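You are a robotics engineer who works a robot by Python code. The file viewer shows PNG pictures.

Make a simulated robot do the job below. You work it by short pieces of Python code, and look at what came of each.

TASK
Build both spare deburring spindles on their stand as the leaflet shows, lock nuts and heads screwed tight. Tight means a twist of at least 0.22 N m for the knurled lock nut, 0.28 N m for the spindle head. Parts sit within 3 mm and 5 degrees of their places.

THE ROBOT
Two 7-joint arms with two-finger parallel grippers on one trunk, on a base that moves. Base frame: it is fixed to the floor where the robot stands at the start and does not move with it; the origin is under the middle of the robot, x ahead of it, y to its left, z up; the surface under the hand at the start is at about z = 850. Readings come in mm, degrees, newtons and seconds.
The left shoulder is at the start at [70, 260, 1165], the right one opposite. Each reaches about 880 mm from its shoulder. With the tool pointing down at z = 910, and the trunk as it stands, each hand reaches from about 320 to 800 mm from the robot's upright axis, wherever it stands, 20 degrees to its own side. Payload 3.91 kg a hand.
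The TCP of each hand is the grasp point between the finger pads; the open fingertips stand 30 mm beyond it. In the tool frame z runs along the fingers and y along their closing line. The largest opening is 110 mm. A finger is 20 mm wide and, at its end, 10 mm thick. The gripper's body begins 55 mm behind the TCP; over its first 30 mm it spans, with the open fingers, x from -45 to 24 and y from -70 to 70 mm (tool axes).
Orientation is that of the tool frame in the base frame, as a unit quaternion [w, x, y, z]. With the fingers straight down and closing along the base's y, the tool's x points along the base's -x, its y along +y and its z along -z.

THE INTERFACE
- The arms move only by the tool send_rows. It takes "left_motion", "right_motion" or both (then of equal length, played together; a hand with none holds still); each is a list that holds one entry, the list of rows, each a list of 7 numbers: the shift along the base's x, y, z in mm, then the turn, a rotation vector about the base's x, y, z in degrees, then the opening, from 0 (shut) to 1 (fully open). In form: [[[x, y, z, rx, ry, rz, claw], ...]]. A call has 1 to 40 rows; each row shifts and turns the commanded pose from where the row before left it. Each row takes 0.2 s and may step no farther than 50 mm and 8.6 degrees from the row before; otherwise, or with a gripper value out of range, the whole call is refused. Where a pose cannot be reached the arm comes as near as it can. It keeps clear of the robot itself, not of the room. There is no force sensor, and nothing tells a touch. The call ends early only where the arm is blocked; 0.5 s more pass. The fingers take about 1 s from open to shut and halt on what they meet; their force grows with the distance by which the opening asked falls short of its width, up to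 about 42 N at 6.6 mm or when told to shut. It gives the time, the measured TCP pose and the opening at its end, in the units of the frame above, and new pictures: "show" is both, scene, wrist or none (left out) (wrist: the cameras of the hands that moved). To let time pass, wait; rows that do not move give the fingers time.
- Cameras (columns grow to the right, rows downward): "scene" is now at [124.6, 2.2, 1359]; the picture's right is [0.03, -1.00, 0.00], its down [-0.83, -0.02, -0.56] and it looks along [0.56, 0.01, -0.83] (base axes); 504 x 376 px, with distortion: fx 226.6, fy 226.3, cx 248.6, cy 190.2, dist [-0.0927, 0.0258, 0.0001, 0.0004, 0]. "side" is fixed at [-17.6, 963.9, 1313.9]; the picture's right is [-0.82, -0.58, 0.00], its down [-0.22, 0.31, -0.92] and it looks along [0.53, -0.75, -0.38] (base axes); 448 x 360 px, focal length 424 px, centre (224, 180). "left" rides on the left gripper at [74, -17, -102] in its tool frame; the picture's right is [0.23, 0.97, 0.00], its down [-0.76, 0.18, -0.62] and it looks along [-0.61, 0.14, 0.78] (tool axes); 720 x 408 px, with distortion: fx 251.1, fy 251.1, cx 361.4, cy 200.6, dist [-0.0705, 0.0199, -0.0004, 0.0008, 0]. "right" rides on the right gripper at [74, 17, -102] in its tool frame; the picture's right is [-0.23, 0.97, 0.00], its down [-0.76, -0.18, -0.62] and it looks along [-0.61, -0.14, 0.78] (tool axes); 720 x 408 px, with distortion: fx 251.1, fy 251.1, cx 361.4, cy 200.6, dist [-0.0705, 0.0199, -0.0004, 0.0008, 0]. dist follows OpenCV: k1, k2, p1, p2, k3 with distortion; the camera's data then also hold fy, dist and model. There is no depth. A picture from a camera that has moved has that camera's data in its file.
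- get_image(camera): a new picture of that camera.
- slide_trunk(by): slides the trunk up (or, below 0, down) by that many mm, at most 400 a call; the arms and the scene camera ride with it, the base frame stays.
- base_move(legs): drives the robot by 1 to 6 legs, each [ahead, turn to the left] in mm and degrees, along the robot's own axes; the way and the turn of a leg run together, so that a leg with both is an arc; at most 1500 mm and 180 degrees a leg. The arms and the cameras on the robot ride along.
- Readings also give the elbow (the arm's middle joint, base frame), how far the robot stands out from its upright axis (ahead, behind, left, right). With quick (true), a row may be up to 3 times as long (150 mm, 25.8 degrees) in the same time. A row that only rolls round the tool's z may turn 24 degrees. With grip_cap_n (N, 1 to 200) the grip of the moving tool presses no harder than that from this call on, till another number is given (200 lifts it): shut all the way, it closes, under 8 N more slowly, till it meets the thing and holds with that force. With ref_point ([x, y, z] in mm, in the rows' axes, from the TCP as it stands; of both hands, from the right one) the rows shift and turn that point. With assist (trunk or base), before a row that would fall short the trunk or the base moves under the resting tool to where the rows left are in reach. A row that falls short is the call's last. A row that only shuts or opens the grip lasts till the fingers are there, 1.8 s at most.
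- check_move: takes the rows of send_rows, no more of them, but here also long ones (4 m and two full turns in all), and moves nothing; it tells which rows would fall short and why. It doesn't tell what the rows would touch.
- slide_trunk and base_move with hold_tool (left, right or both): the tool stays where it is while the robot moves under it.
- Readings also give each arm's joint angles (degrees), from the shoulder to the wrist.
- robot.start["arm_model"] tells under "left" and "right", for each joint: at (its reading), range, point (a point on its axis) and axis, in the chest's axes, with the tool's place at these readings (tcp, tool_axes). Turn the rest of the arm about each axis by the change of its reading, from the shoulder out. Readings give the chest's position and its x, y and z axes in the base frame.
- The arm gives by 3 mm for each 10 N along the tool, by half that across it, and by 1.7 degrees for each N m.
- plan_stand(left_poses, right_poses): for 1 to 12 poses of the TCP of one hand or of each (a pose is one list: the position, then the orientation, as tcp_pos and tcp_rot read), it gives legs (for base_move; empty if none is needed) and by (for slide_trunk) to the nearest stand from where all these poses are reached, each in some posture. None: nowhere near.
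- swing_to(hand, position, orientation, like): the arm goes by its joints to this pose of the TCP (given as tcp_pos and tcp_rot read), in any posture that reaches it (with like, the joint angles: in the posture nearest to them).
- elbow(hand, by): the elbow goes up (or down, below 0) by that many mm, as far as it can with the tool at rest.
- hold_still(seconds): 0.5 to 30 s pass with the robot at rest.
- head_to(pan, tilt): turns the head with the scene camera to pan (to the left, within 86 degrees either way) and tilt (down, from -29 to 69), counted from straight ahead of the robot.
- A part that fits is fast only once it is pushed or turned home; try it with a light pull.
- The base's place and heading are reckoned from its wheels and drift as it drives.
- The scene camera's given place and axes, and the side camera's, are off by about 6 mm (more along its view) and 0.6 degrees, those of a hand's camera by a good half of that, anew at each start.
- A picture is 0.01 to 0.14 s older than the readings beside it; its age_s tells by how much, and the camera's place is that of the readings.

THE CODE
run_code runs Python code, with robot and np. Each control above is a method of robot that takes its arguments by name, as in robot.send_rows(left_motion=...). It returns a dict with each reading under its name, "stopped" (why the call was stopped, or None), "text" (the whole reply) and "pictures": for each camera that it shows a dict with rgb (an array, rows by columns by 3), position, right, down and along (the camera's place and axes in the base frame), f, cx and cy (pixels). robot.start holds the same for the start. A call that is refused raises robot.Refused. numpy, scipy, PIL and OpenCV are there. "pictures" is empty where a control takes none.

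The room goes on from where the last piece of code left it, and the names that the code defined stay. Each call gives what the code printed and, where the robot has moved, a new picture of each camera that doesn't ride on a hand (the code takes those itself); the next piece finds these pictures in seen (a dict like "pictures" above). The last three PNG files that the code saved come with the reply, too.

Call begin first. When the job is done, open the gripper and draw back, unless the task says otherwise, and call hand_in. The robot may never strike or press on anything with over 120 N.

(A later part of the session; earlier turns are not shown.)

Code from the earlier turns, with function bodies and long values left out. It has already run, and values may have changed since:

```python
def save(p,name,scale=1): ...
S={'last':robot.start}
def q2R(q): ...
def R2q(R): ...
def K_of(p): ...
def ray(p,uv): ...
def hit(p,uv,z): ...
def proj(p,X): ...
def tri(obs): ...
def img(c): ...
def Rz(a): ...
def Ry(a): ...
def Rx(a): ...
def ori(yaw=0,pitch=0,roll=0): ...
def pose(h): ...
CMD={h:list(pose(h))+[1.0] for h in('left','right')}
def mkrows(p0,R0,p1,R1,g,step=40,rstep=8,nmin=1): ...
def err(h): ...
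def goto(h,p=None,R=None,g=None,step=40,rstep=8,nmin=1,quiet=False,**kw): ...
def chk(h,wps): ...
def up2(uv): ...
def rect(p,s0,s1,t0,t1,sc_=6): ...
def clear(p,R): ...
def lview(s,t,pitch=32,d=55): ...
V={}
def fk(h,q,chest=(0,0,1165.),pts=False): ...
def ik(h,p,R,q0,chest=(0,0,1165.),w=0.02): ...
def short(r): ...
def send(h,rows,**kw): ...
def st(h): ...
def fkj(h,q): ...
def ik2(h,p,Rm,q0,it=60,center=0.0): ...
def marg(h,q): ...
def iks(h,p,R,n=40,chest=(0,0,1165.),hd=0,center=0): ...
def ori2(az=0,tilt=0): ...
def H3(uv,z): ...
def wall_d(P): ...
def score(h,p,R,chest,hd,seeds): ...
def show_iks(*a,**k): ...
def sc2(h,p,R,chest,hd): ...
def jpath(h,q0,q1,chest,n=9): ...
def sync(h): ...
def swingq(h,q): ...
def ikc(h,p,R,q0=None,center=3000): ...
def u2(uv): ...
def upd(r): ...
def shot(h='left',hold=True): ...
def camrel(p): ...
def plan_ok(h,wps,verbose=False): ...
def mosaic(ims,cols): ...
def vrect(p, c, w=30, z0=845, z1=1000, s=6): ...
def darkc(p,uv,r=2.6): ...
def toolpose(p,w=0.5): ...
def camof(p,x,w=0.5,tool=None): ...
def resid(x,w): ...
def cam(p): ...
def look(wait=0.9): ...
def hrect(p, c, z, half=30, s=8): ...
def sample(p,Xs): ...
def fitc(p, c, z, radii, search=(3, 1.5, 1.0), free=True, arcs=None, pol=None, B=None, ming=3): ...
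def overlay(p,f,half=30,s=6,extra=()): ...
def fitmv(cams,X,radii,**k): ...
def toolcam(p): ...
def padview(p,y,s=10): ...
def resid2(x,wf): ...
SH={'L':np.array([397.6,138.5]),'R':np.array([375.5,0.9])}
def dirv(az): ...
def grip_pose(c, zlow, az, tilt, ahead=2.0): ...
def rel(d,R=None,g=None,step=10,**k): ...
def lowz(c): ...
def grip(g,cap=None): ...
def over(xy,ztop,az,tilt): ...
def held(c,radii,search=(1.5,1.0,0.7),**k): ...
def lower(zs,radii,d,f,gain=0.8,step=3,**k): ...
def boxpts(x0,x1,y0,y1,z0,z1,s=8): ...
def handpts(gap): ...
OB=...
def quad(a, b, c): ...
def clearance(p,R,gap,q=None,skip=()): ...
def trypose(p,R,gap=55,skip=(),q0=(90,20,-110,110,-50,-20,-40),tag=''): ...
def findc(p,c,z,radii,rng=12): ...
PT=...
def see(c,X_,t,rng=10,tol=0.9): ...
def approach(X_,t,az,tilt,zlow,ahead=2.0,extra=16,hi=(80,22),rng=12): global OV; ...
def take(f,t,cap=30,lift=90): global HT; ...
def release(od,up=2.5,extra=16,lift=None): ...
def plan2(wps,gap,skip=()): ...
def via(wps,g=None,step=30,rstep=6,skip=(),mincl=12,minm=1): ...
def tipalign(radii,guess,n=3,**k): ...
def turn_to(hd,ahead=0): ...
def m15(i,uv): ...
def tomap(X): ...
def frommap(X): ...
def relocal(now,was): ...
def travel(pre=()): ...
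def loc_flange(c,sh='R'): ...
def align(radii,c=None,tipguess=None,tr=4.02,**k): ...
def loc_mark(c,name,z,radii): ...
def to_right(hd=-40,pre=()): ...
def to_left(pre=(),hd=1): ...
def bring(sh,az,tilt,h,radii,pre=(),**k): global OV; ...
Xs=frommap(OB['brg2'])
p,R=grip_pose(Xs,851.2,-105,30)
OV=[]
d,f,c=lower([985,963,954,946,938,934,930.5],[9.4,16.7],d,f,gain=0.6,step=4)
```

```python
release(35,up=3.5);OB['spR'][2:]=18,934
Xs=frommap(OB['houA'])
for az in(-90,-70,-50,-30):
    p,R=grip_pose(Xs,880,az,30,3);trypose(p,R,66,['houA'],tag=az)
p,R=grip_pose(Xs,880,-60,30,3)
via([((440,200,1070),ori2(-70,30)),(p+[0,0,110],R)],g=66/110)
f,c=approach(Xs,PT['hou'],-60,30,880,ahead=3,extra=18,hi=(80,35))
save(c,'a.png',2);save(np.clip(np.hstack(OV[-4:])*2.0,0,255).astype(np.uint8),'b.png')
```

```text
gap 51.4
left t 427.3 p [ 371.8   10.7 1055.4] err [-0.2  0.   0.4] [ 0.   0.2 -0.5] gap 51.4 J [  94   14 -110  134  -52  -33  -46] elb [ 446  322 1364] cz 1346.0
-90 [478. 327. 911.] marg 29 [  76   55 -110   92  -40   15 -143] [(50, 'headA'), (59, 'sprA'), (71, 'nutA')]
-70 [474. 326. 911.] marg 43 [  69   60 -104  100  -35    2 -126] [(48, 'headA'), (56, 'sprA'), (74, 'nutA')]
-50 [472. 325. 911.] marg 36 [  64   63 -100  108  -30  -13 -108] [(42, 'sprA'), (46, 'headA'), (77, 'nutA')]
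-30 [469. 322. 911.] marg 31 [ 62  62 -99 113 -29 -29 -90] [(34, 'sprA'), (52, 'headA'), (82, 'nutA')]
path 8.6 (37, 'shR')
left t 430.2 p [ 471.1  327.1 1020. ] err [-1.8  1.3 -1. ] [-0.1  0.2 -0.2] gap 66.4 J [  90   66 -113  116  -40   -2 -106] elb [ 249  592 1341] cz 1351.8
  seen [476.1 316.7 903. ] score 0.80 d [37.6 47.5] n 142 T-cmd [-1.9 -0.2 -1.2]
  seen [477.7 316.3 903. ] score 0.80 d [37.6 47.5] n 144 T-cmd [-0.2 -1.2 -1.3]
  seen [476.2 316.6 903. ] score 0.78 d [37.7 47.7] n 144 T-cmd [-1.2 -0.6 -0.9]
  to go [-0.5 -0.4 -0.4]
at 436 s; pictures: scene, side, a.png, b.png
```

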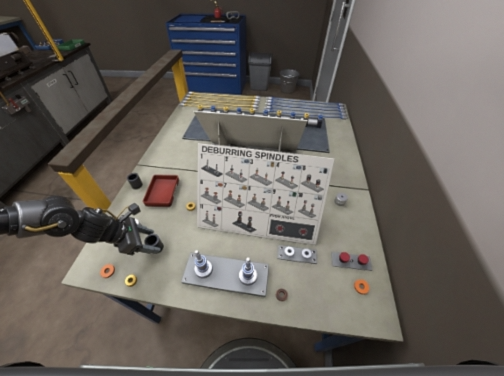

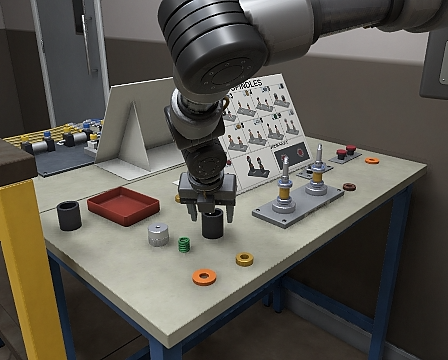

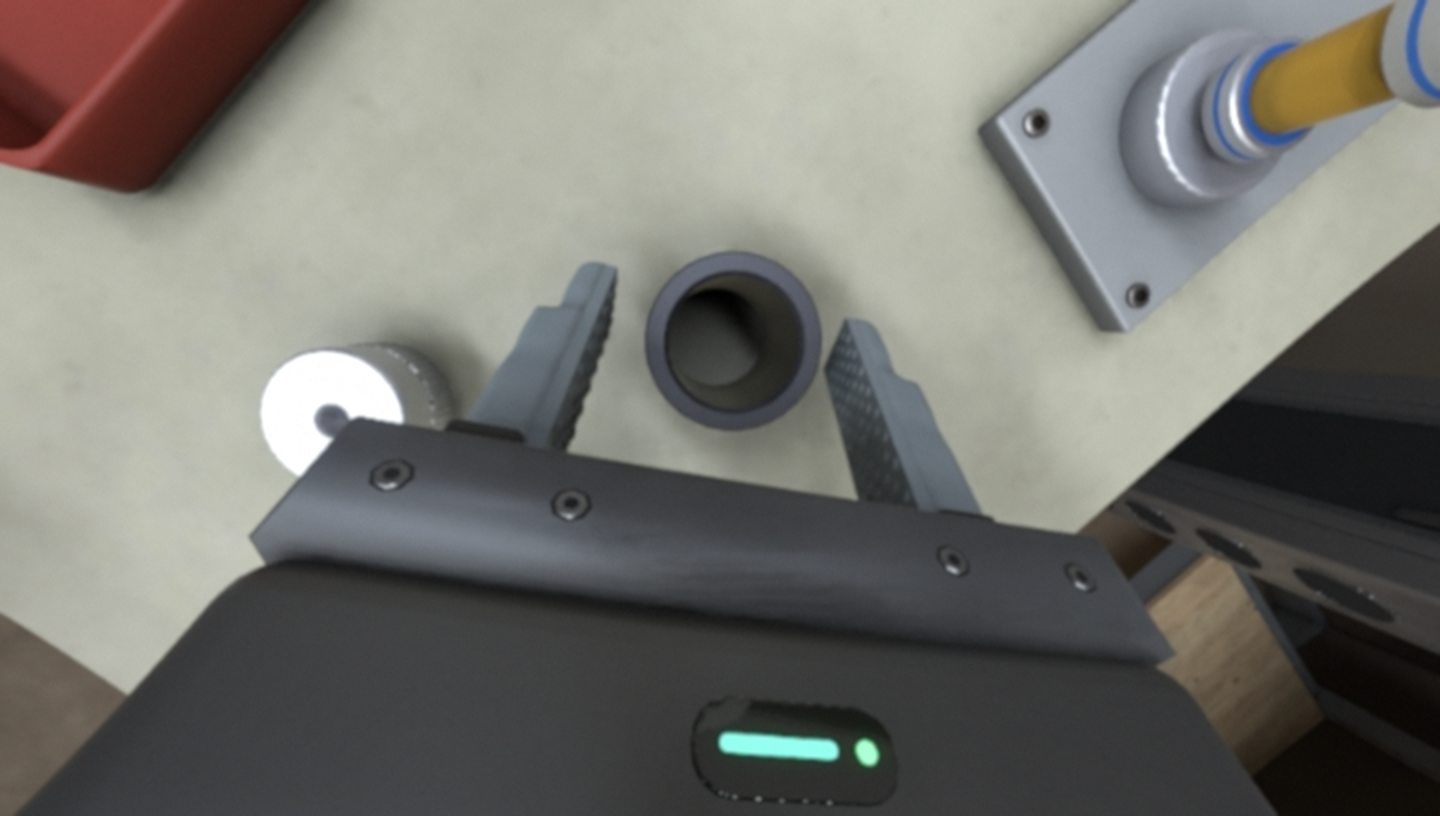

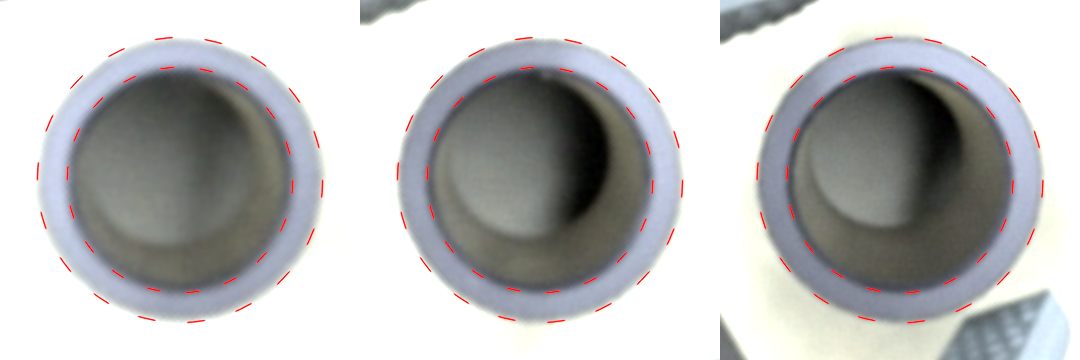

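```python
f,c=take(f,PT['hou'],lift=175);del OB['houA']
fb=fitc(c,f['c'],f['c'][2]-54,[18.1],search=(2,1,0.7),pol=[-1]);print('bottom',fb['c']-f['c'],fb['r']*2,fb['n']);save(overlay(c,fb),'a.png')
d,f,c=bring('L',-80,30,54,[18.8,23.8])
```

```text
gap 52.4
gap 46.1
in tool [ 4.1 -0.5 12.5] [37.7 47.7] 128
in tool [ 4.3 -0.  12.7] [36.8 47.6] 84 46.1
bottom [ -0.    0.4 -54. ] [36.3] 62
path 8.1 (63, 'shL')
left t 444.6 p [ 394.   151.5 1086. ] err [-1.6  0.  -0.3] [ 0.3 -0.  -0.4] gap 46.1 J [  97   45 -109  136  -47  -10  -86] elb [ 353  509 1376] cz 1349.2
part [ 397.9  141.2 1053.1] 102 intool [ 4.1 -0.5 12.6] tip [397.  141.3] 49 d [-0.82, 0.13] T-cmd [ 0.1 -0.6 -0.4] gap 46.1
part [ 397.1  141.8 1053.1] 102 intool [ 4.1 -0.5 12.6] tip [396.6 141.3] 60 d [-0.58, -0.48] T-cmd [ 0.  -0.1 -0.4] gap 46.1
at 448 s; pictures: scene, side, a.png, b.png
```

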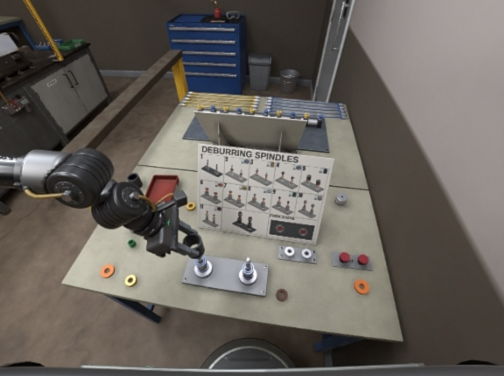

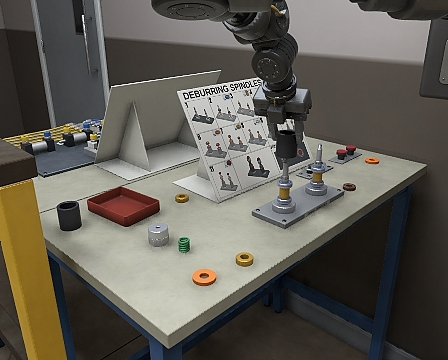

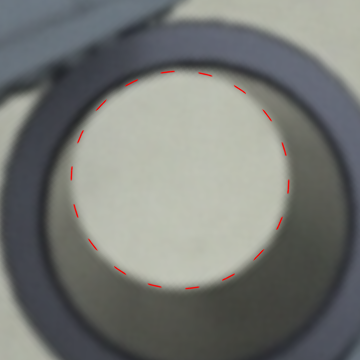

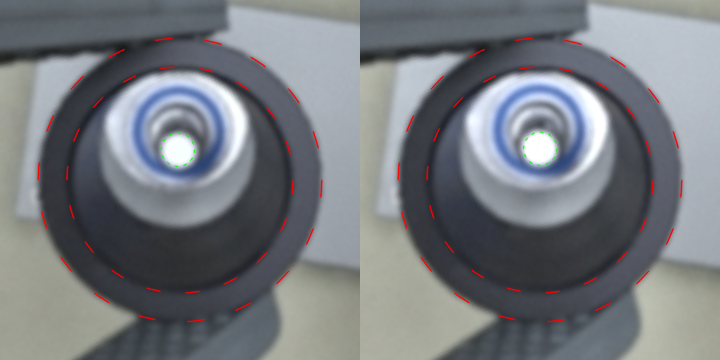

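```python
HT=c['R'].inv().apply(f['c']-c['T'])
OV=[];d,f,c=lower([1020,994,989,985,979],[18.8,23.8],d,f,gain=0.6,step=4)
save(np.hstack(OV[-4:]),'b.png')
```

```text
part [ 396.6  140.8 1019.9] 103 intool [ 4.1 -0.5 12.6] tip [396.5 140.8] 58 d [-0.09, -0.01] T-cmd [-0.2 -0.9 -0.5] gap 46.1
part [396.5 141.2 993.4] 115 intool [ 4.1 -0.5 12.6] tip [396.4 141.5] 68 d [-0.07, 0.34] T-cmd [-0.3 -0.5 -1.1] gap 46.1
part [396.5 140.3 989.6] 116 intool [ 4.1 -0.5 12.6] tip [396.5 140.4] 69 d [0.03, 0.03] T-cmd [-0.2 -1.6 -0.5] gap 46.1
part [396.  141.4 984.3] 121 intool [ 4.1 -0.5 12.6] tip [396.4 141.2] 72 d [0.41, -0.19] T-cmd [-0.7 -0.6 -1.2] gap 46.1
part [396.5 140.1 978.8] 118 intool [ 4.1 -0.5 12.6] tip [396.3 140.7] 72 d [-0.18, 0.6] T-cmd [-0.5 -1.7 -1.3] gap 46.1
at 458 s; pictures: scene, side, b.png
```

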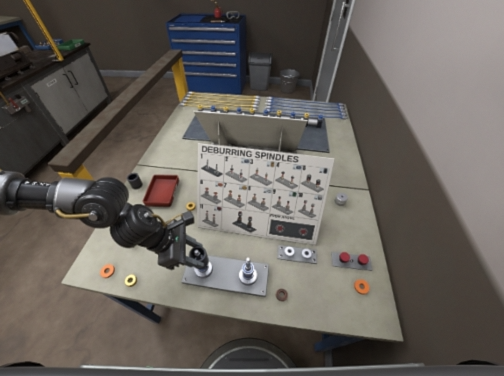

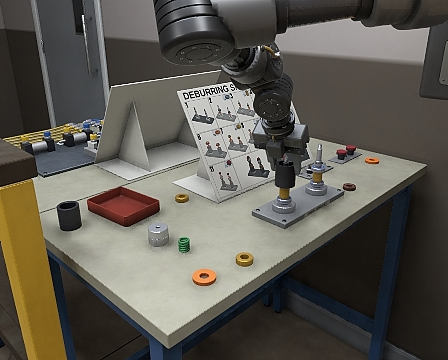

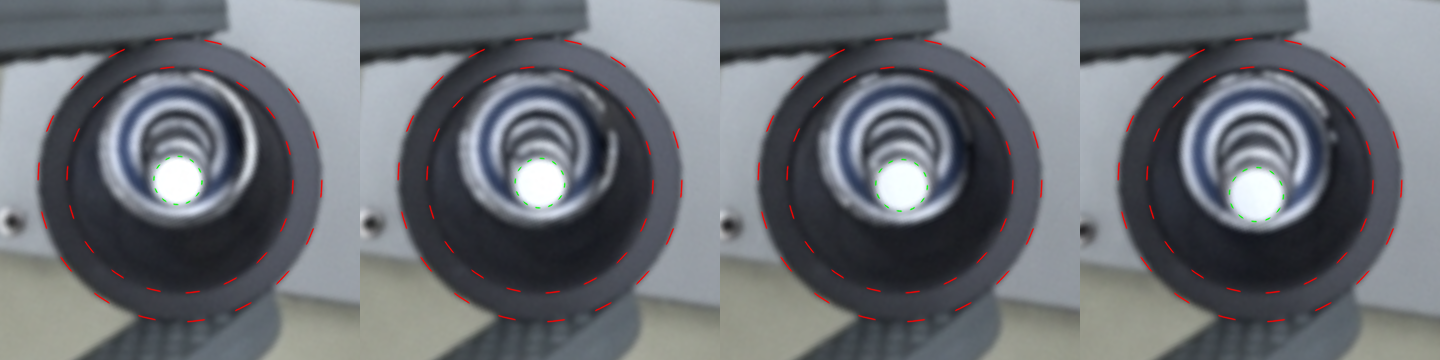

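```python
OV=[];d,f,c=lower([965,951,946,942,936,932,928.5],[18.8,23.8],d,f,gain=0.6,step=4)
save(np.hstack(OV[-4:]),'b.png')
```

```text
part [396.9 140.5 966.1] 120 intool [ 4.1 -0.5 12.6] tip [396.2 140.7] 72 d [-0.63, 0.14] T-cmd [ 0.1 -1.7 -0.3] gap 46.1
part [396.9 141.4 949.7] 128 intool [ 4.1 -0.5 12.6] tip [396.5 141.1] 72 d [-0.44, -0.38] T-cmd [ 0.5 -0.8 -1.6] gap 46.1
part [397.1 140.3 946.8] 118 intool [ 4.1 -0.5 12.6] tip [397.4 140.9] 72 d [0.3, 0.57] T-cmd [ 1.  -1.7 -0.8] gap 46.1
part [395.6 141.3 941.1] 116 intool [ 4.1 -0.5 12.6] tip [395.9 141.5] 72 d [0.31, 0.22] T-cmd [-0.7 -1.1 -1.6] gap 46.1
part [396.4 142.6 936.7] 117 intool [ 4.1 -0.6 12.6] tip [395.8 141.7] 72 d [-0.57, -0.92] T-cmd [-0.2  0.1 -1. ] gap 46.1
part [396.5 141.1 933.4] 107 intool [ 4.  -0.8 12.5] tip [396.2 140.8] 72 d [-0.29, -0.4] T-cmd [ 0.  -0.9  0.3] gap 46.1
part [395.5 141.5 932.6] 112 intool [ 4.1 -0.8 12.6] tip [395.4 141.1] 72 d [-0.09, -0.45] T-cmd [-0.8 -0.2  4.4] gap 46.1
!! lag or slip
at 470 s; pictures: scene, side, b.png
```

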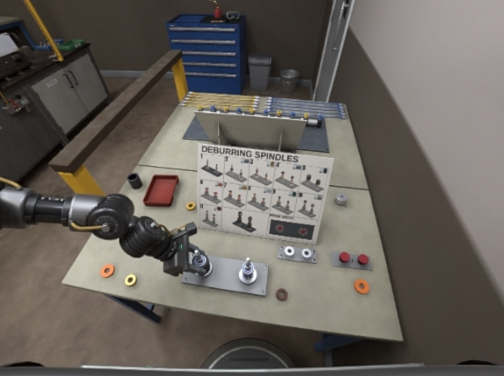

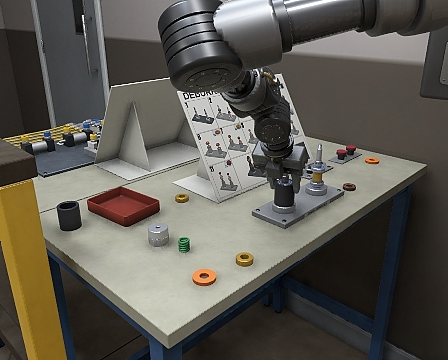

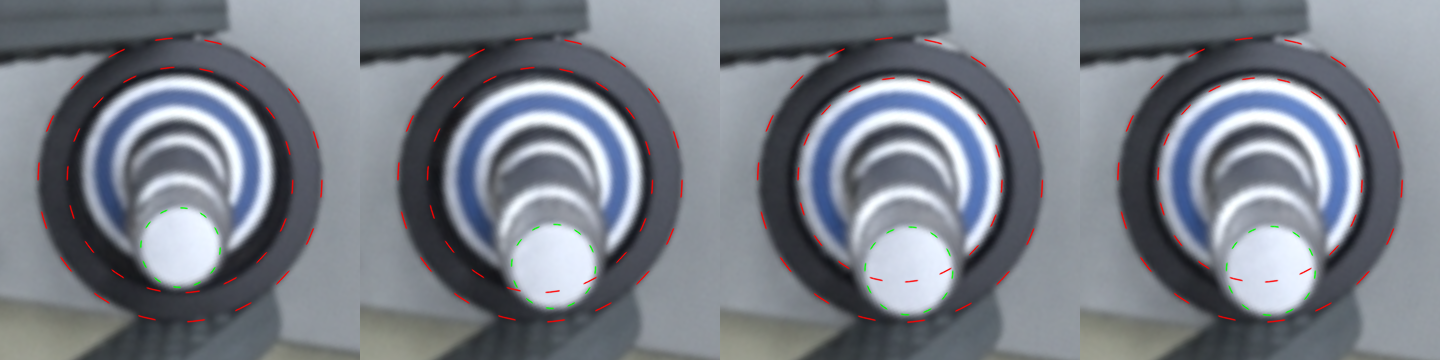

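```python
release(48,up=4);OB['spL'][2:]=24,934
print(hit(V['top2'],u2((220,240)),903))
Xs=frommap(OB['houB'])
for az in(-10,10,30):
    p,R=grip_pose(Xs,880,az,30,3);trypose(p,R,66,['houB'],tag=az);trypose(p+[0,0,100],R,66,['houB'],tag=az)
```

```text
gap 64.3
left t 474.3 p [ 392.1  150.7 1052.5] err [-1.8 -0.6 -2.5] [ 0.2  0.  -0.3] gap 64.3 J [  92   45 -112  134  -43  -14  -91] elb [ 359  508 1352] cz 1348.8
[771.5 471.4 903. ]
-10 [751. 477. 911.] marg 10 [  71   23 -137   15  -12   33  -61] [(42, 'tray'), (81, 'rail'), (86, 'table')]
-10 [ 751.  477. 1011.] marg 36 [  84   35 -109   38  -41   15  -86] [(77, 'rail'), (93, 'post'), (113, 'tray')]
10 [751. 474. 911.] marg 20 [  73   24 -117   22  -31   12  -63] [(42, 'tray'), (86, 'table'), (98, 'rail')]
10 [ 751.  474. 1011.] marg 39 [  83   35 -104   43  -45   -2  -68] [(88, 'rail'), (113, 'tray'), (123, 'post')]
30 [752. 471. 911.] marg 8 [  74   17 -139   18  -32   15  -27] [(44, 'tray'), (86, 'table'), (101, 'rail')]
30 [ 752.  471. 1011.] marg 32 [  83   29 -105   38  -52  -10  -49] [(105, 'rail'), (116, 'tray'), (137, 'post')]
at 474 s; pictures: scene, side
```

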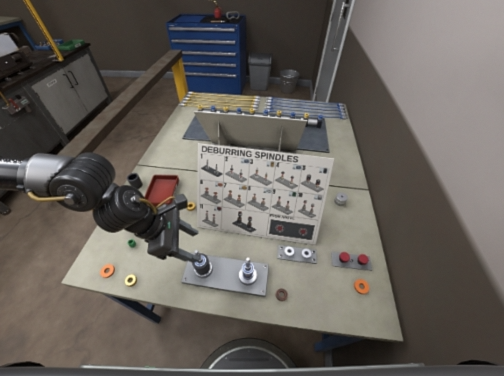

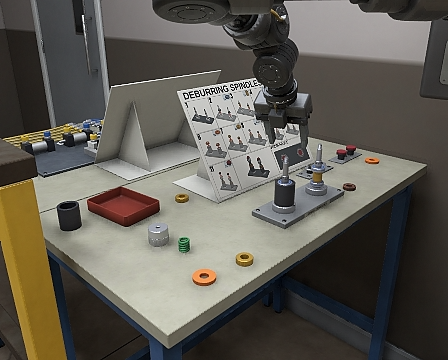

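```python
def trunk(by):
    z0=S['last']['chest position'][2];r=upd(robot.slide_trunk(by=by));upd(robot.hold_still(seconds=0.7));print(r['stopped'],short(r),S['last']['chest position'])
    for h in CMD: CMD[h][0]=pose(h)[0]
    st('left')
via([((500,330,1120),ori2(-50,30)),((620,440,1150),ori2(5,30))],g=66/110)
trunk(-100)
OB['houB'][:2]=767,471;Xs=frommap(OB['houB']);p,R=grip_pose(Xs,880,10,30,3);trypose(p,R,66,['houB'])
via([(p+[0,0,100],R)])
f,c=approach(Xs,PT['hou'],10,30,880,ahead=3,extra=18,hi=(80,35),rng=16)
save(c,'a.png',2);save(np.clip(np.hstack(OV[-4:])*1.5,0,255).astype(np.uint8),'b.png')
```

```text
path 11.1 (43, 'shL')
left t 478.5 p [ 619.6  438.5 1148.8] err [-0.4 -1.5 -1.2] [ 0.2 -0.3  0. ] gap 66.2 J [ 107   56 -110   97  -62  -13  -46] elb [ 294  558 1404] cz 1346.8
None [] [0.3, 0.6, 1249.3]
left t 480.9 p [ 620.   439.3 1049.5] err [0. 0. 0.] [ 0.3 -0.3 -0.2] gap 66.2 J [ 107   56 -110   97  -62  -13  -46] elb [ 296  560 1307] cz 1249.3
 [755. 475. 911.] marg 39 [  83   34 -105   41  -45   -1  -68] [(43, 'tray'), (86, 'table'), (97, 'rail')]
path 23.5 (77, 'houB')
left t 482.5 p [ 753.7  475.2 1010.6] err [-1.3 -0.  -0.4] [ 0.   0.2 -0.4] gap 66.2 J [  96   36 -111   49  -53    2  -63] elb [ 390  462 1270] cz 1249.3
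  seen [763.  476.7 903. ] score 0.76 d [37.2 47.4] n 122 T-cmd [ 0.4  0.1 -1.1]
  seen [762.6 476.3 903. ] score 0.74 d [37.5 47.4] n 135 T-cmd [-0.6 -0.6 -1.4]
  seen [761.3 475.7 903. ] score 0.73 d [37.8 47.7] n 129 T-cmd [-1.2 -1.2 -0.8]
  to go [-0.6 -0.  -0.6]
at 488 s; pictures: scene, side, a.png, b.png
```

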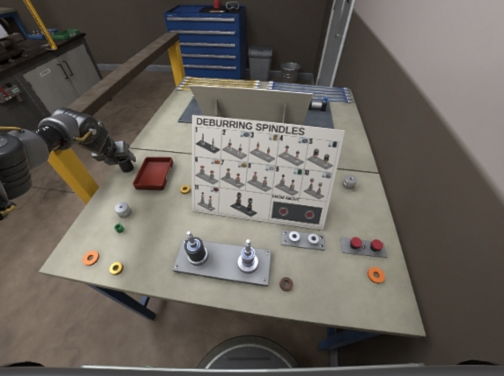

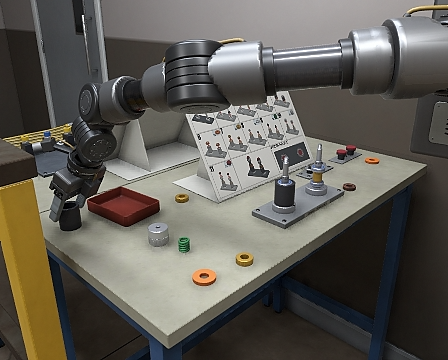

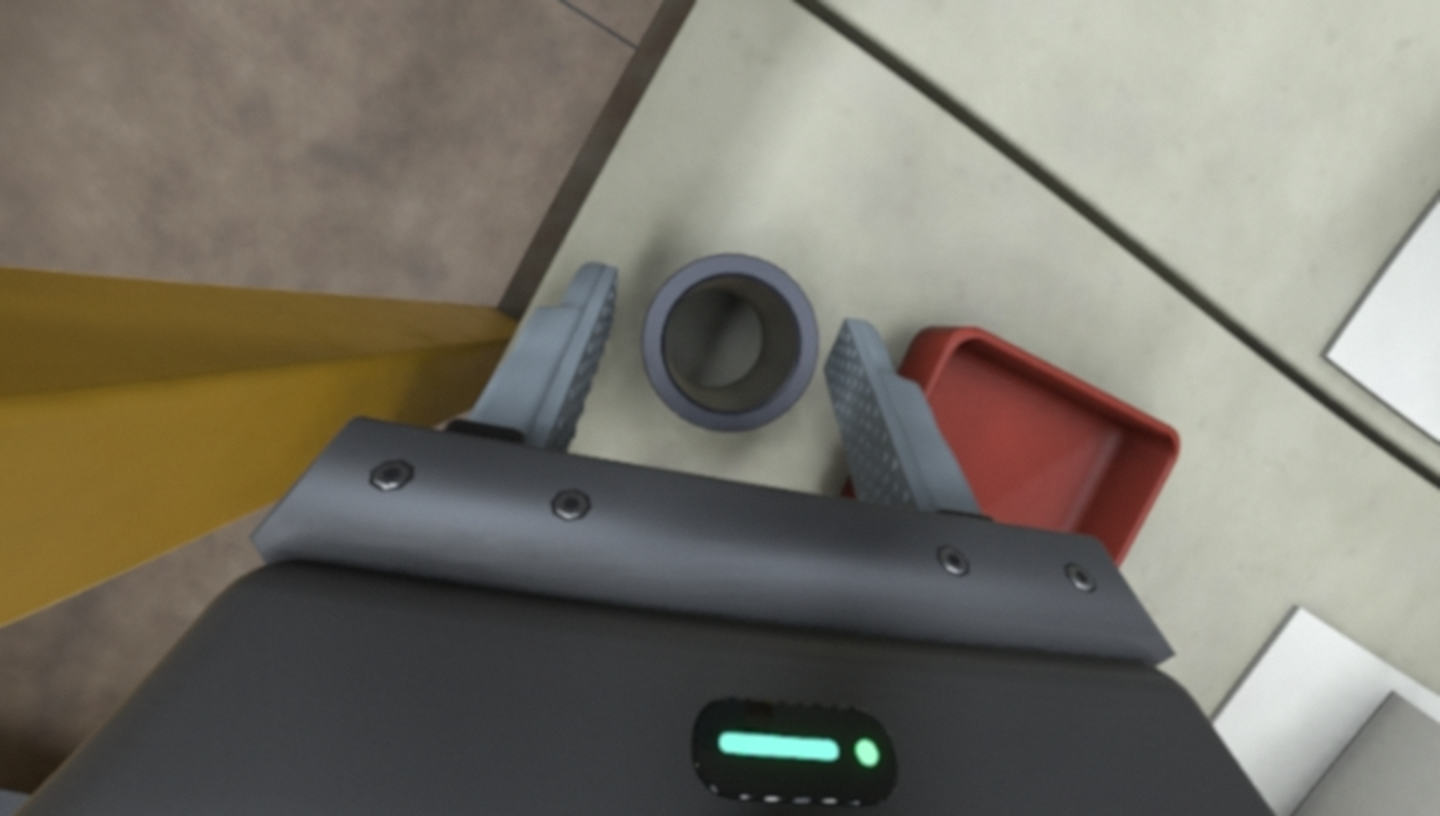

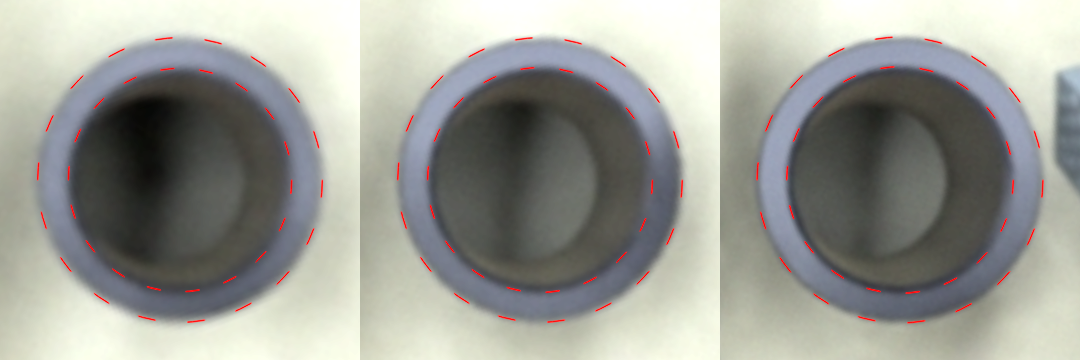

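```python
f,c=take(f,PT['hou'],lift=100);del OB['houB']
fb=fitc(c,f['c'],f['c'][2]-54,[18.1],search=(2,1,0.7),pol=[-1]);print('bottom',fb['c']-f['c'],fb['r']*2,fb['n'])
via([((620,440,1040),ori2(5,30))]);trunk(100)
d,f,c=bring('R',-65,30,54,[18.8,23.8],pre=[((500,330,1130),ori2(-50,30)),((420,100,1115),ori2(-70,30))])
```

```text
gap 52.3
gap 47.4
in tool [ 3.  -0.5 11.4] [37.7 47.5] 126
in tool [ 3.  -0.6 11.5] [35.5 47.4] 122 47.4
bottom [ -0.2  -0.3 -54. ] [36.3] 64
path 22.2 (98, 'rail')
left t 495.7 p [ 619.2  440.8 1040.2] err [-0.8  0.8  0.2] [ 0.2 -0.1  0. ] gap 47.4 J [ 106   57 -109   97  -61  -13  -47] elb [ 296  563 1303] cz 1247.8
None [] [0.4, 0.5, 1347.9]
left t 498.1 p [ 620.8  439.5 1137.5] err [0. 0. 0.] [ 0.1 -0.2 -0.2] gap 47.4 J [ 106   57 -110   97  -61  -13  -47] elb [ 299  560 1399] cz 1347.9
path 7.8 (63, 'shR')
left t 503.3 p [ 371.6   12.5 1087.3] err [-0.6  1.4  1.4] [-0.   0.1 -0.6] gap 47.4 J [  98   14 -108  136  -54  -29  -41] elb [ 443  323 1392] cz 1350.2
part [ 375.5    4.8 1053.5] 113 intool [ 3.  -0.5 11.4] tip [375.3   3. ] 72 d [-0.21, -1.8] T-cmd [-0.6  1.   0. ] gap 47.4
part [ 374.4    2.8 1053.3] 91 intool [ 3.2 -0.  11.6] tip [375.1   2.4] 61 d [0.69, -0.37] T-cmd [-1.2  1.  -0.2] gap 47.4
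at 507 s; pictures: scene, side, b.png
```

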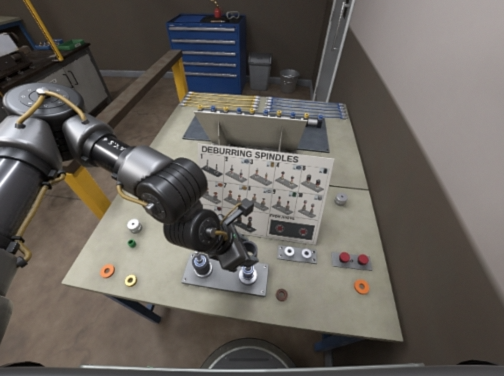

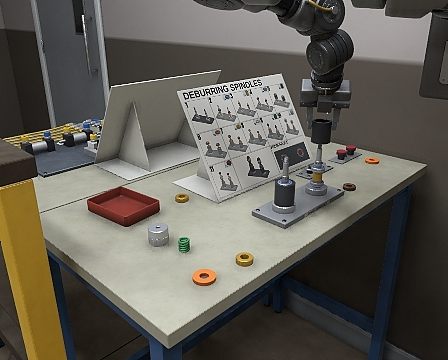

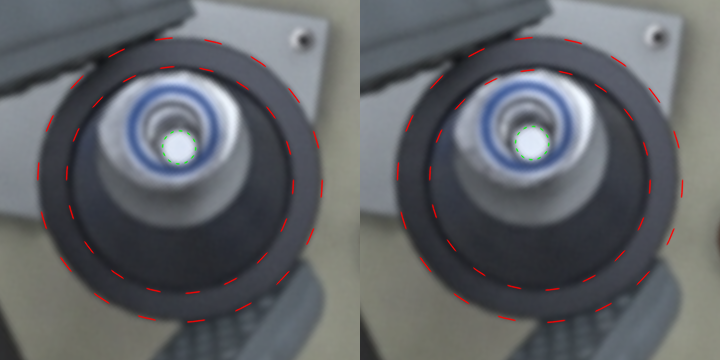

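```python
OV=[];d,f,c=lower([1020,994,989,985,979,965,951,946,942,936,932,928.5],[23.75],d*0.5,f,gain=0.6,step=4)
save(np.hstack(OV[-4:]),'b.png')
```

```text
part [ 374.9    4.2 1020.6] 57 intool [ 3.  -0.5 11.5] tip [374.9   3.6] 66 d [0.07, -0.56] T-cmd [-1.3  2.   0.4] gap 47.4
part [374.3   3.3 993.4] 56 intool [ 3.  -0.5 11.5] tip [375.2   3.4] 72 d [0.86, 0.16] T-cmd [-1.9  1.4 -0.2] gap 47.4
part [375.    1.8 989.9] 57 intool [ 3.  -0.6 11.5] tip [374.9   1.8] 71 d [-0.06, -0.04] T-cmd [-1.8 -0.1  0.7] gap 47.4
part [376.2   2.3 985. ] 57 intool [ 3.  -0.5 11.5] tip [375.5   2.6] 64 d [-0.7, 0.25] T-cmd [-0.5  0.4  0.7] gap 47.4
part [375.7   3.8 978.9] 56 intool [ 3.  -0.5 11.5] tip [375.4   3.4] 72 d [-0.27, -0.49] T-cmd [-0.6  1.8  0.6] gap 47.4
part [375.8   2.6 964.7] 57 intool [ 3.  -0.5 11.5] tip [375.6   2.7] 72 d [-0.21, 0.11] T-cmd [-0.4  0.9  0.3] gap 47.4
part [375.4   3.1 951.2] 56 intool [ 3.  -0.5 11.5] tip [374.6   3.4] 72 d [-0.74, 0.25] T-cmd [-0.6  1.3  0.6] gap 47.4
part [376.3   2.2 946.7] 55 intool [ 3.  -0.6 11.5] tip [376.3   2.7] 72 d [0.0, 0.48] T-cmd [0.7 0.2 1.2] gap 47.4
part [376.2   2.2 941.9] 53 intool [ 3.  -0.6 11.5] tip [376.2   2.1] 72 d [-0.03, -0.1] T-cmd [ 0.6 -0.1  1.1] gap 47.4
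part [374.8   2.4 935.6] 55 intool [ 3.  -0.6 11.5] tip [375.2   2.6] 68 d [0.41, 0.25] T-cmd [-0.8  0.2  0.7] gap 47.4
part [374.8   4.7 933. ] 56 intool [ 3.  -0.6 11.5] tip [374.7   3.9] 71 d [-0.07, -0.77] T-cmd [-1.1  2.4  1.7] gap 47.4
part [374.8   4.4 932.5] 54 intool [ 3.  -0.6 11.5] tip [374.9   3.8] 72 d [0.08, -0.57] T-cmd [-1.1  2.5  5.7] gap 47.4
!! lag or slip
at 529 s; pictures: scene, side, b.png
```

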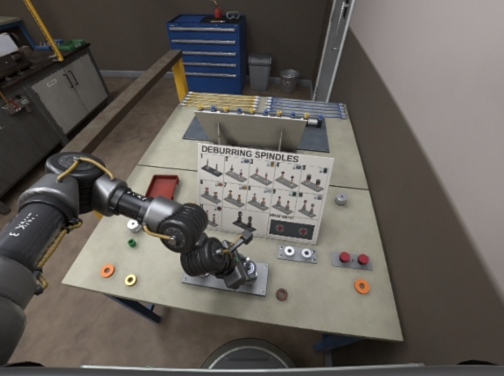

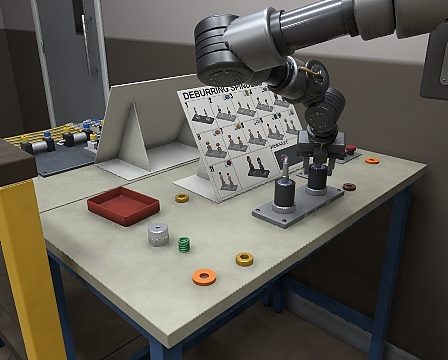

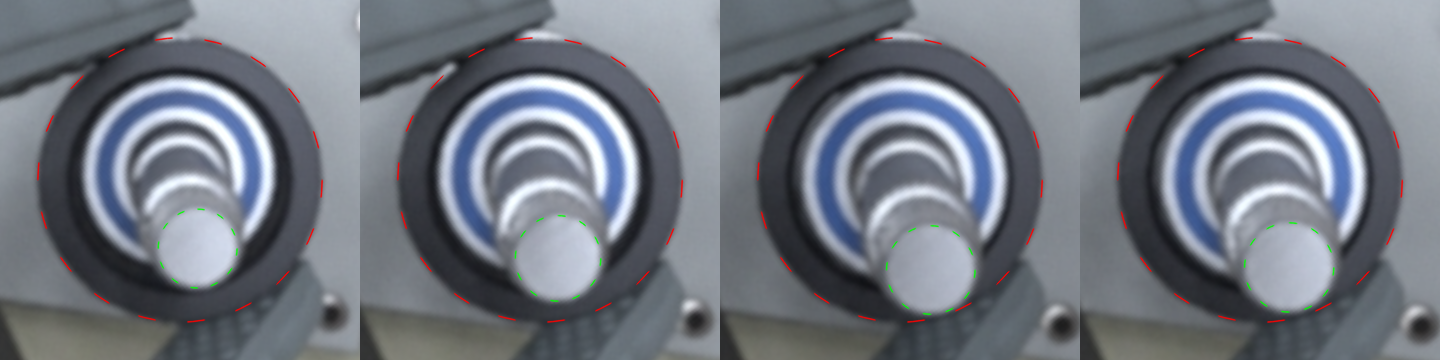

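```python
release(48,up=4);OB['spR'][2:]=24,934
Xs=frommap(OB['orA'])
for az in(-70,-40,-10,20):
    p,R=grip_pose(Xs,850.7,az,30,1.2);trypose(p,R,62,['orA'],tag=az)
p,R=grip_pose(Xs,850.7,10,30,1.2)
via([((420,200,1070),ori2(-70,30)),((440,380,1040),ori2(-40,30)),(p+[0,0,100],R)],g=61/110)
f,c=approach(Xs,PT['cov'],10,30,850.7,ahead=1.2,extra=16,hi=(70,22))
save(c,'a.png',2);save(np.hstack(OV[-4:]),'b.png')
```

```text
gap 64.2
left t 533.0 p [ 370.9    9.  1055.5] err [-0.9 -0.2  0.5] [ 0.  0. -0.] gap 64.2 J [  93   13 -109  134  -54  -34  -45] elb [ 446  318 1358] cz 1349.4
-70 [386. 467. 882.] marg 28 [  60   76 -105   94  -29   15 -144] [(44, 'nutA'), (57, 'table'), (65, 'sprA')]
-40 [383. 465. 882.] marg 39 [  51   80 -101  105  -15   -5 -118] [(33, 'nutA'), (57, 'table'), (84, 'sprA')]
-10 [382. 461. 882.] marg 31 [  46   79 -100  113   -7  -29  -93] [(30, 'nutA'), (57, 'table'), (78, 'sprA')]
20 [382. 458. 882.] marg 26 [ 48  74 -99 118 -17 -52 -58] [(34, 'nutA'), (57, 'table'), (60, 'sprA')]
path 7.8 (38, 'shR')
left t 537.9 p [380.7 460.8 982.3] err [-0.9  1.9  0.6] [-0.3 -0.1  0.1] gap 61.4 J [  78   84 -114  131  -36  -44  -54] elb [ 134  631 1320] cz 1349.5
  seen [388.4 459.  856. ] score 0.79 d [18.1 43.6] n 134 T-cmd [-0.3  1.7  0. ]
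  seen [388.5 459.8 856. ] score 0.82 d [18.2 43.5] n 144 T-cmd [ 0.5  2.8 -0.3]
  seen [388.5 459.8 856. ] score 0.80 d [18.2 43.3] n 142 T-cmd [ 0.2  2.8 -0.7]
  to go [0.3 0.1 0.4]
at 544 s; pictures: scene, side, a.png, b.png
```

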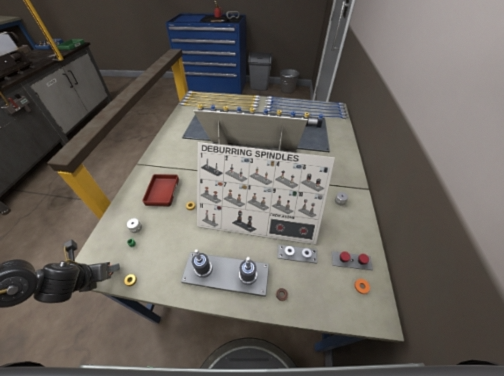

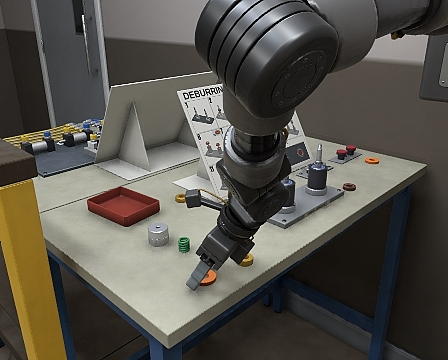

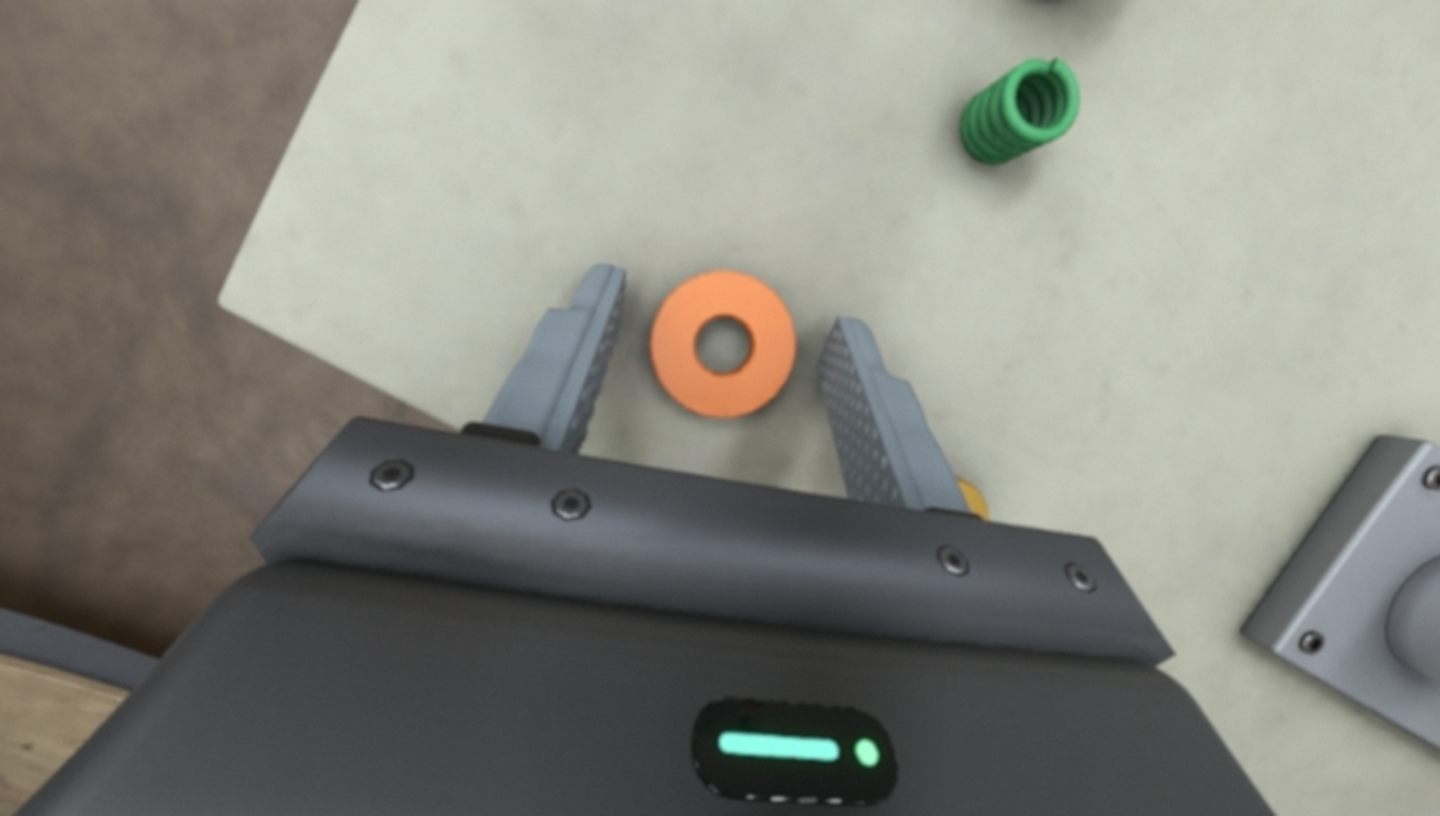

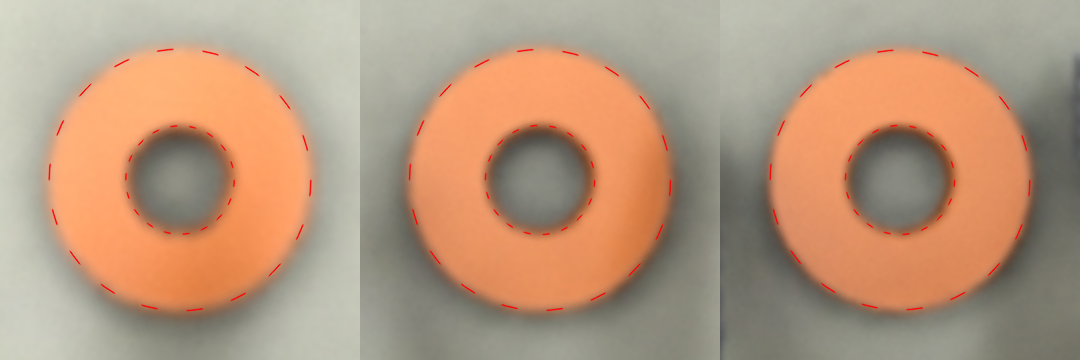

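```python
PT['cov'].update(r=[9.1,21.7],od=44)
f,c=take(f,PT['cov'],lift=70);del OB['orA'];a_=np.hstack(OV[-2:])
d,f,c=bring('L',-80,30,6,[9.1,21.7],pre=[((440,370,1020),ori2(-30,30)),((430,260,1060),ori2(-70,30))])
save(a_,'a.png')
```

```text
gap 48.7
gap 42.5
in tool [-6.1 -0.6 25.8] [18.2 43.4] 134
in tool [-6.1 -1.  25.8] [16.4 44.1] 117 42.5
path 10.3 (32, 'shL')
left t 553.4 p [ 395.1  150.6 1055. ] err [0.  1.7 0.1] [ 0.2 -0.2 -0.1] gap 42.5 J [  92   45 -110  134  -45  -14  -90] elb [ 358  506 1350] cz 1349.1
part [ 396.5  143.3 1005.4] 101 intool [-6.  -0.6 25.8] tip [396.1 140.7] 50 d [-0.37, -2.6] T-cmd [-0.6  1.8 -0.1] gap 42.5
part [ 396.9  141.7 1005.4] 97 intool [-6.1 -0.6 25.8] tip [396.4 142.3] 52 d [-0.45, 0.59] T-cmd [ 0.1  2.2 -0.1] gap 42.5
at 557 s; pictures: scene, side, b.png, a.png
```

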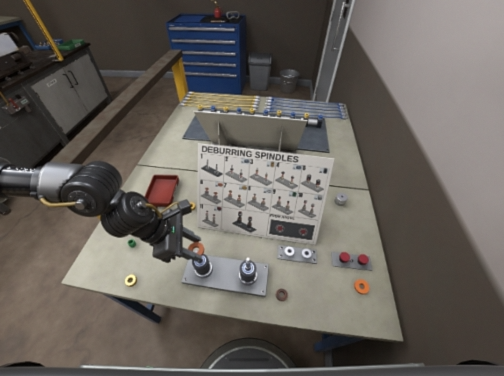

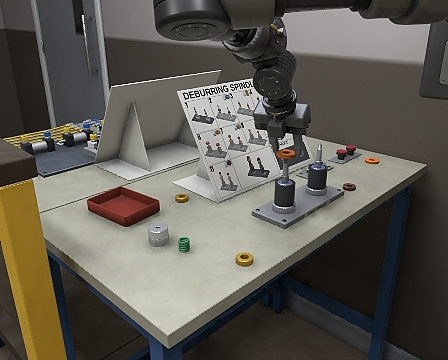

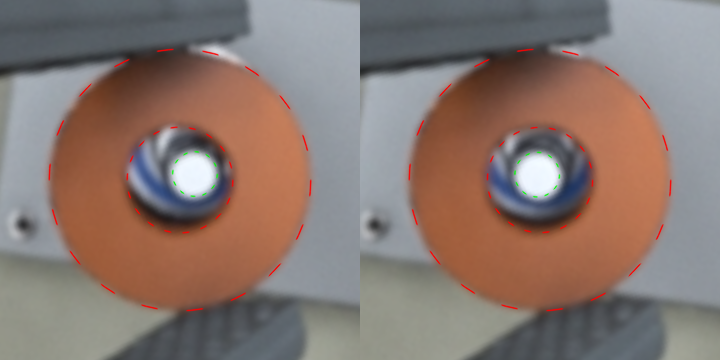

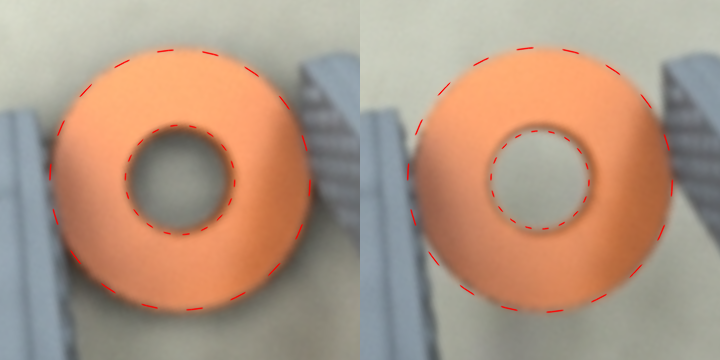

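```python
HT=c['R'].inv().apply(f['c']-c['T'])
OV=[];d,f,c=lower([982,959,951,946,941.5,938.5,935.5],[9.1,21.7],d,f,gain=0.6,step=4)
save(np.hstack(OV[-4:]),'b.png')
```

```text
part [397.5 141.5 981.6] 111 intool [-6.1 -0.5 25.8] tip [396.8 141.1] 58 d [-0.64, -0.35] T-cmd [ 1.1  1.7 -0.5] gap 42.5
part [396.3 141.1 959.3] 84 intool [-6.  -0.7 25.9] tip [396.2 140.6] 72 d [-0.12, -0.49] T-cmd [ 0.1  1.6 -0.2] gap 42.5
part [397.4 141.7 951. ] 105 intool [-6.  -0.9 25.9] tip [397.1 141.6] 72 d [-0.36, -0.1] T-cmd [ 1.1  2.5 -0.2] gap 42.5
part [396.4 141.  945.4] 104 intool [-6.  -1.1 25.8] tip [396.2 140.9] 72 d [-0.19, -0.09] T-cmd [ 0.1  1.8 -0.8] gap 42.5
part [397.1 141.  941.8] 87 intool [-6.1 -1.2 25.8] tip [396.6 140.7] 72 d [-0.5, -0.26] T-cmd [ 0.7  1.7 -0.5] gap 42.5
part [396.8 141.5 941.4] 88 intool [-6.1 -1.1 25.8] tip [396.3 141.3] 72 d [-0.43, -0.15] T-cmd [0.8 2.5 2.4] gap 42.2
!! lag or slip
at 568 s; pictures: scene, side, b.png
```

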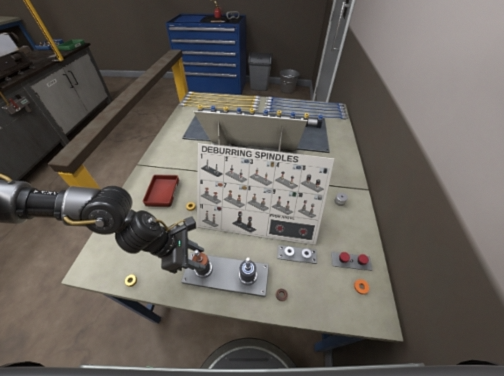

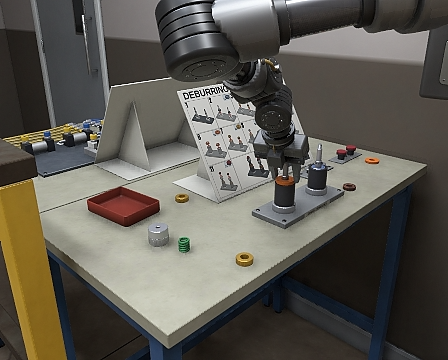

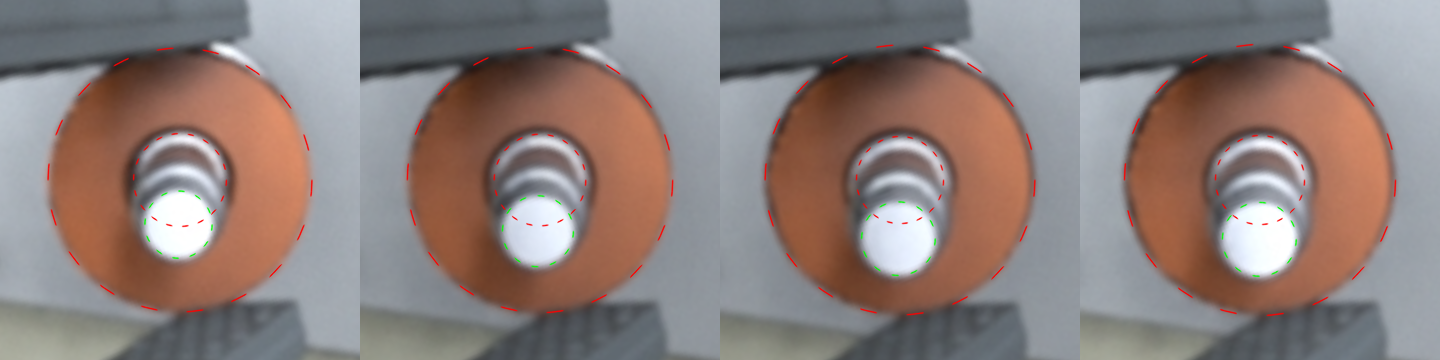

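```python
release(44,up=3);OB['spL'][2:]=24,942
def sideview(sh,z,az=60,dist=105,pitch=-14):
    xy=frommap(SH[sh]);return np.r_[xy+dirv(az+15)[:2]*dist,z],ori2(az,pitch)
p,R=sideview('L',985)
via([((400,240,1060),ori2(-20,10)),(p+[0,0,60],R),(p,R)],g=1.0)
v=look();save(np.rot90(v['rgb'],2),'a.png',2);save(vrect(v,frommap(SH['L']),z0=860,z1=970,w=35,s=8),'b.png')
```

```text
gap 59.9
left t 572.1 p [ 392.9  149.3 1054.3] err [-0.5  2.9 -0.7] [ 0.1 -0.1  0. ] gap 59.9 J [  91   45 -109  134  -46  -14  -90] elb [ 360  506 1346] cz 1350.4
path 5.5 (43, 'shL')
left t 577.9 p [426.  245.  984.9] err [ 1.5  2.  -0.1] [-0.2 -0.1 -0.3] gap 109.2 J [  92   42 -117  115  -56    2   39] elb [ 369  493 1345] cz 1349.2
at 579 s; pictures: scene, side, a.png, b.png
```

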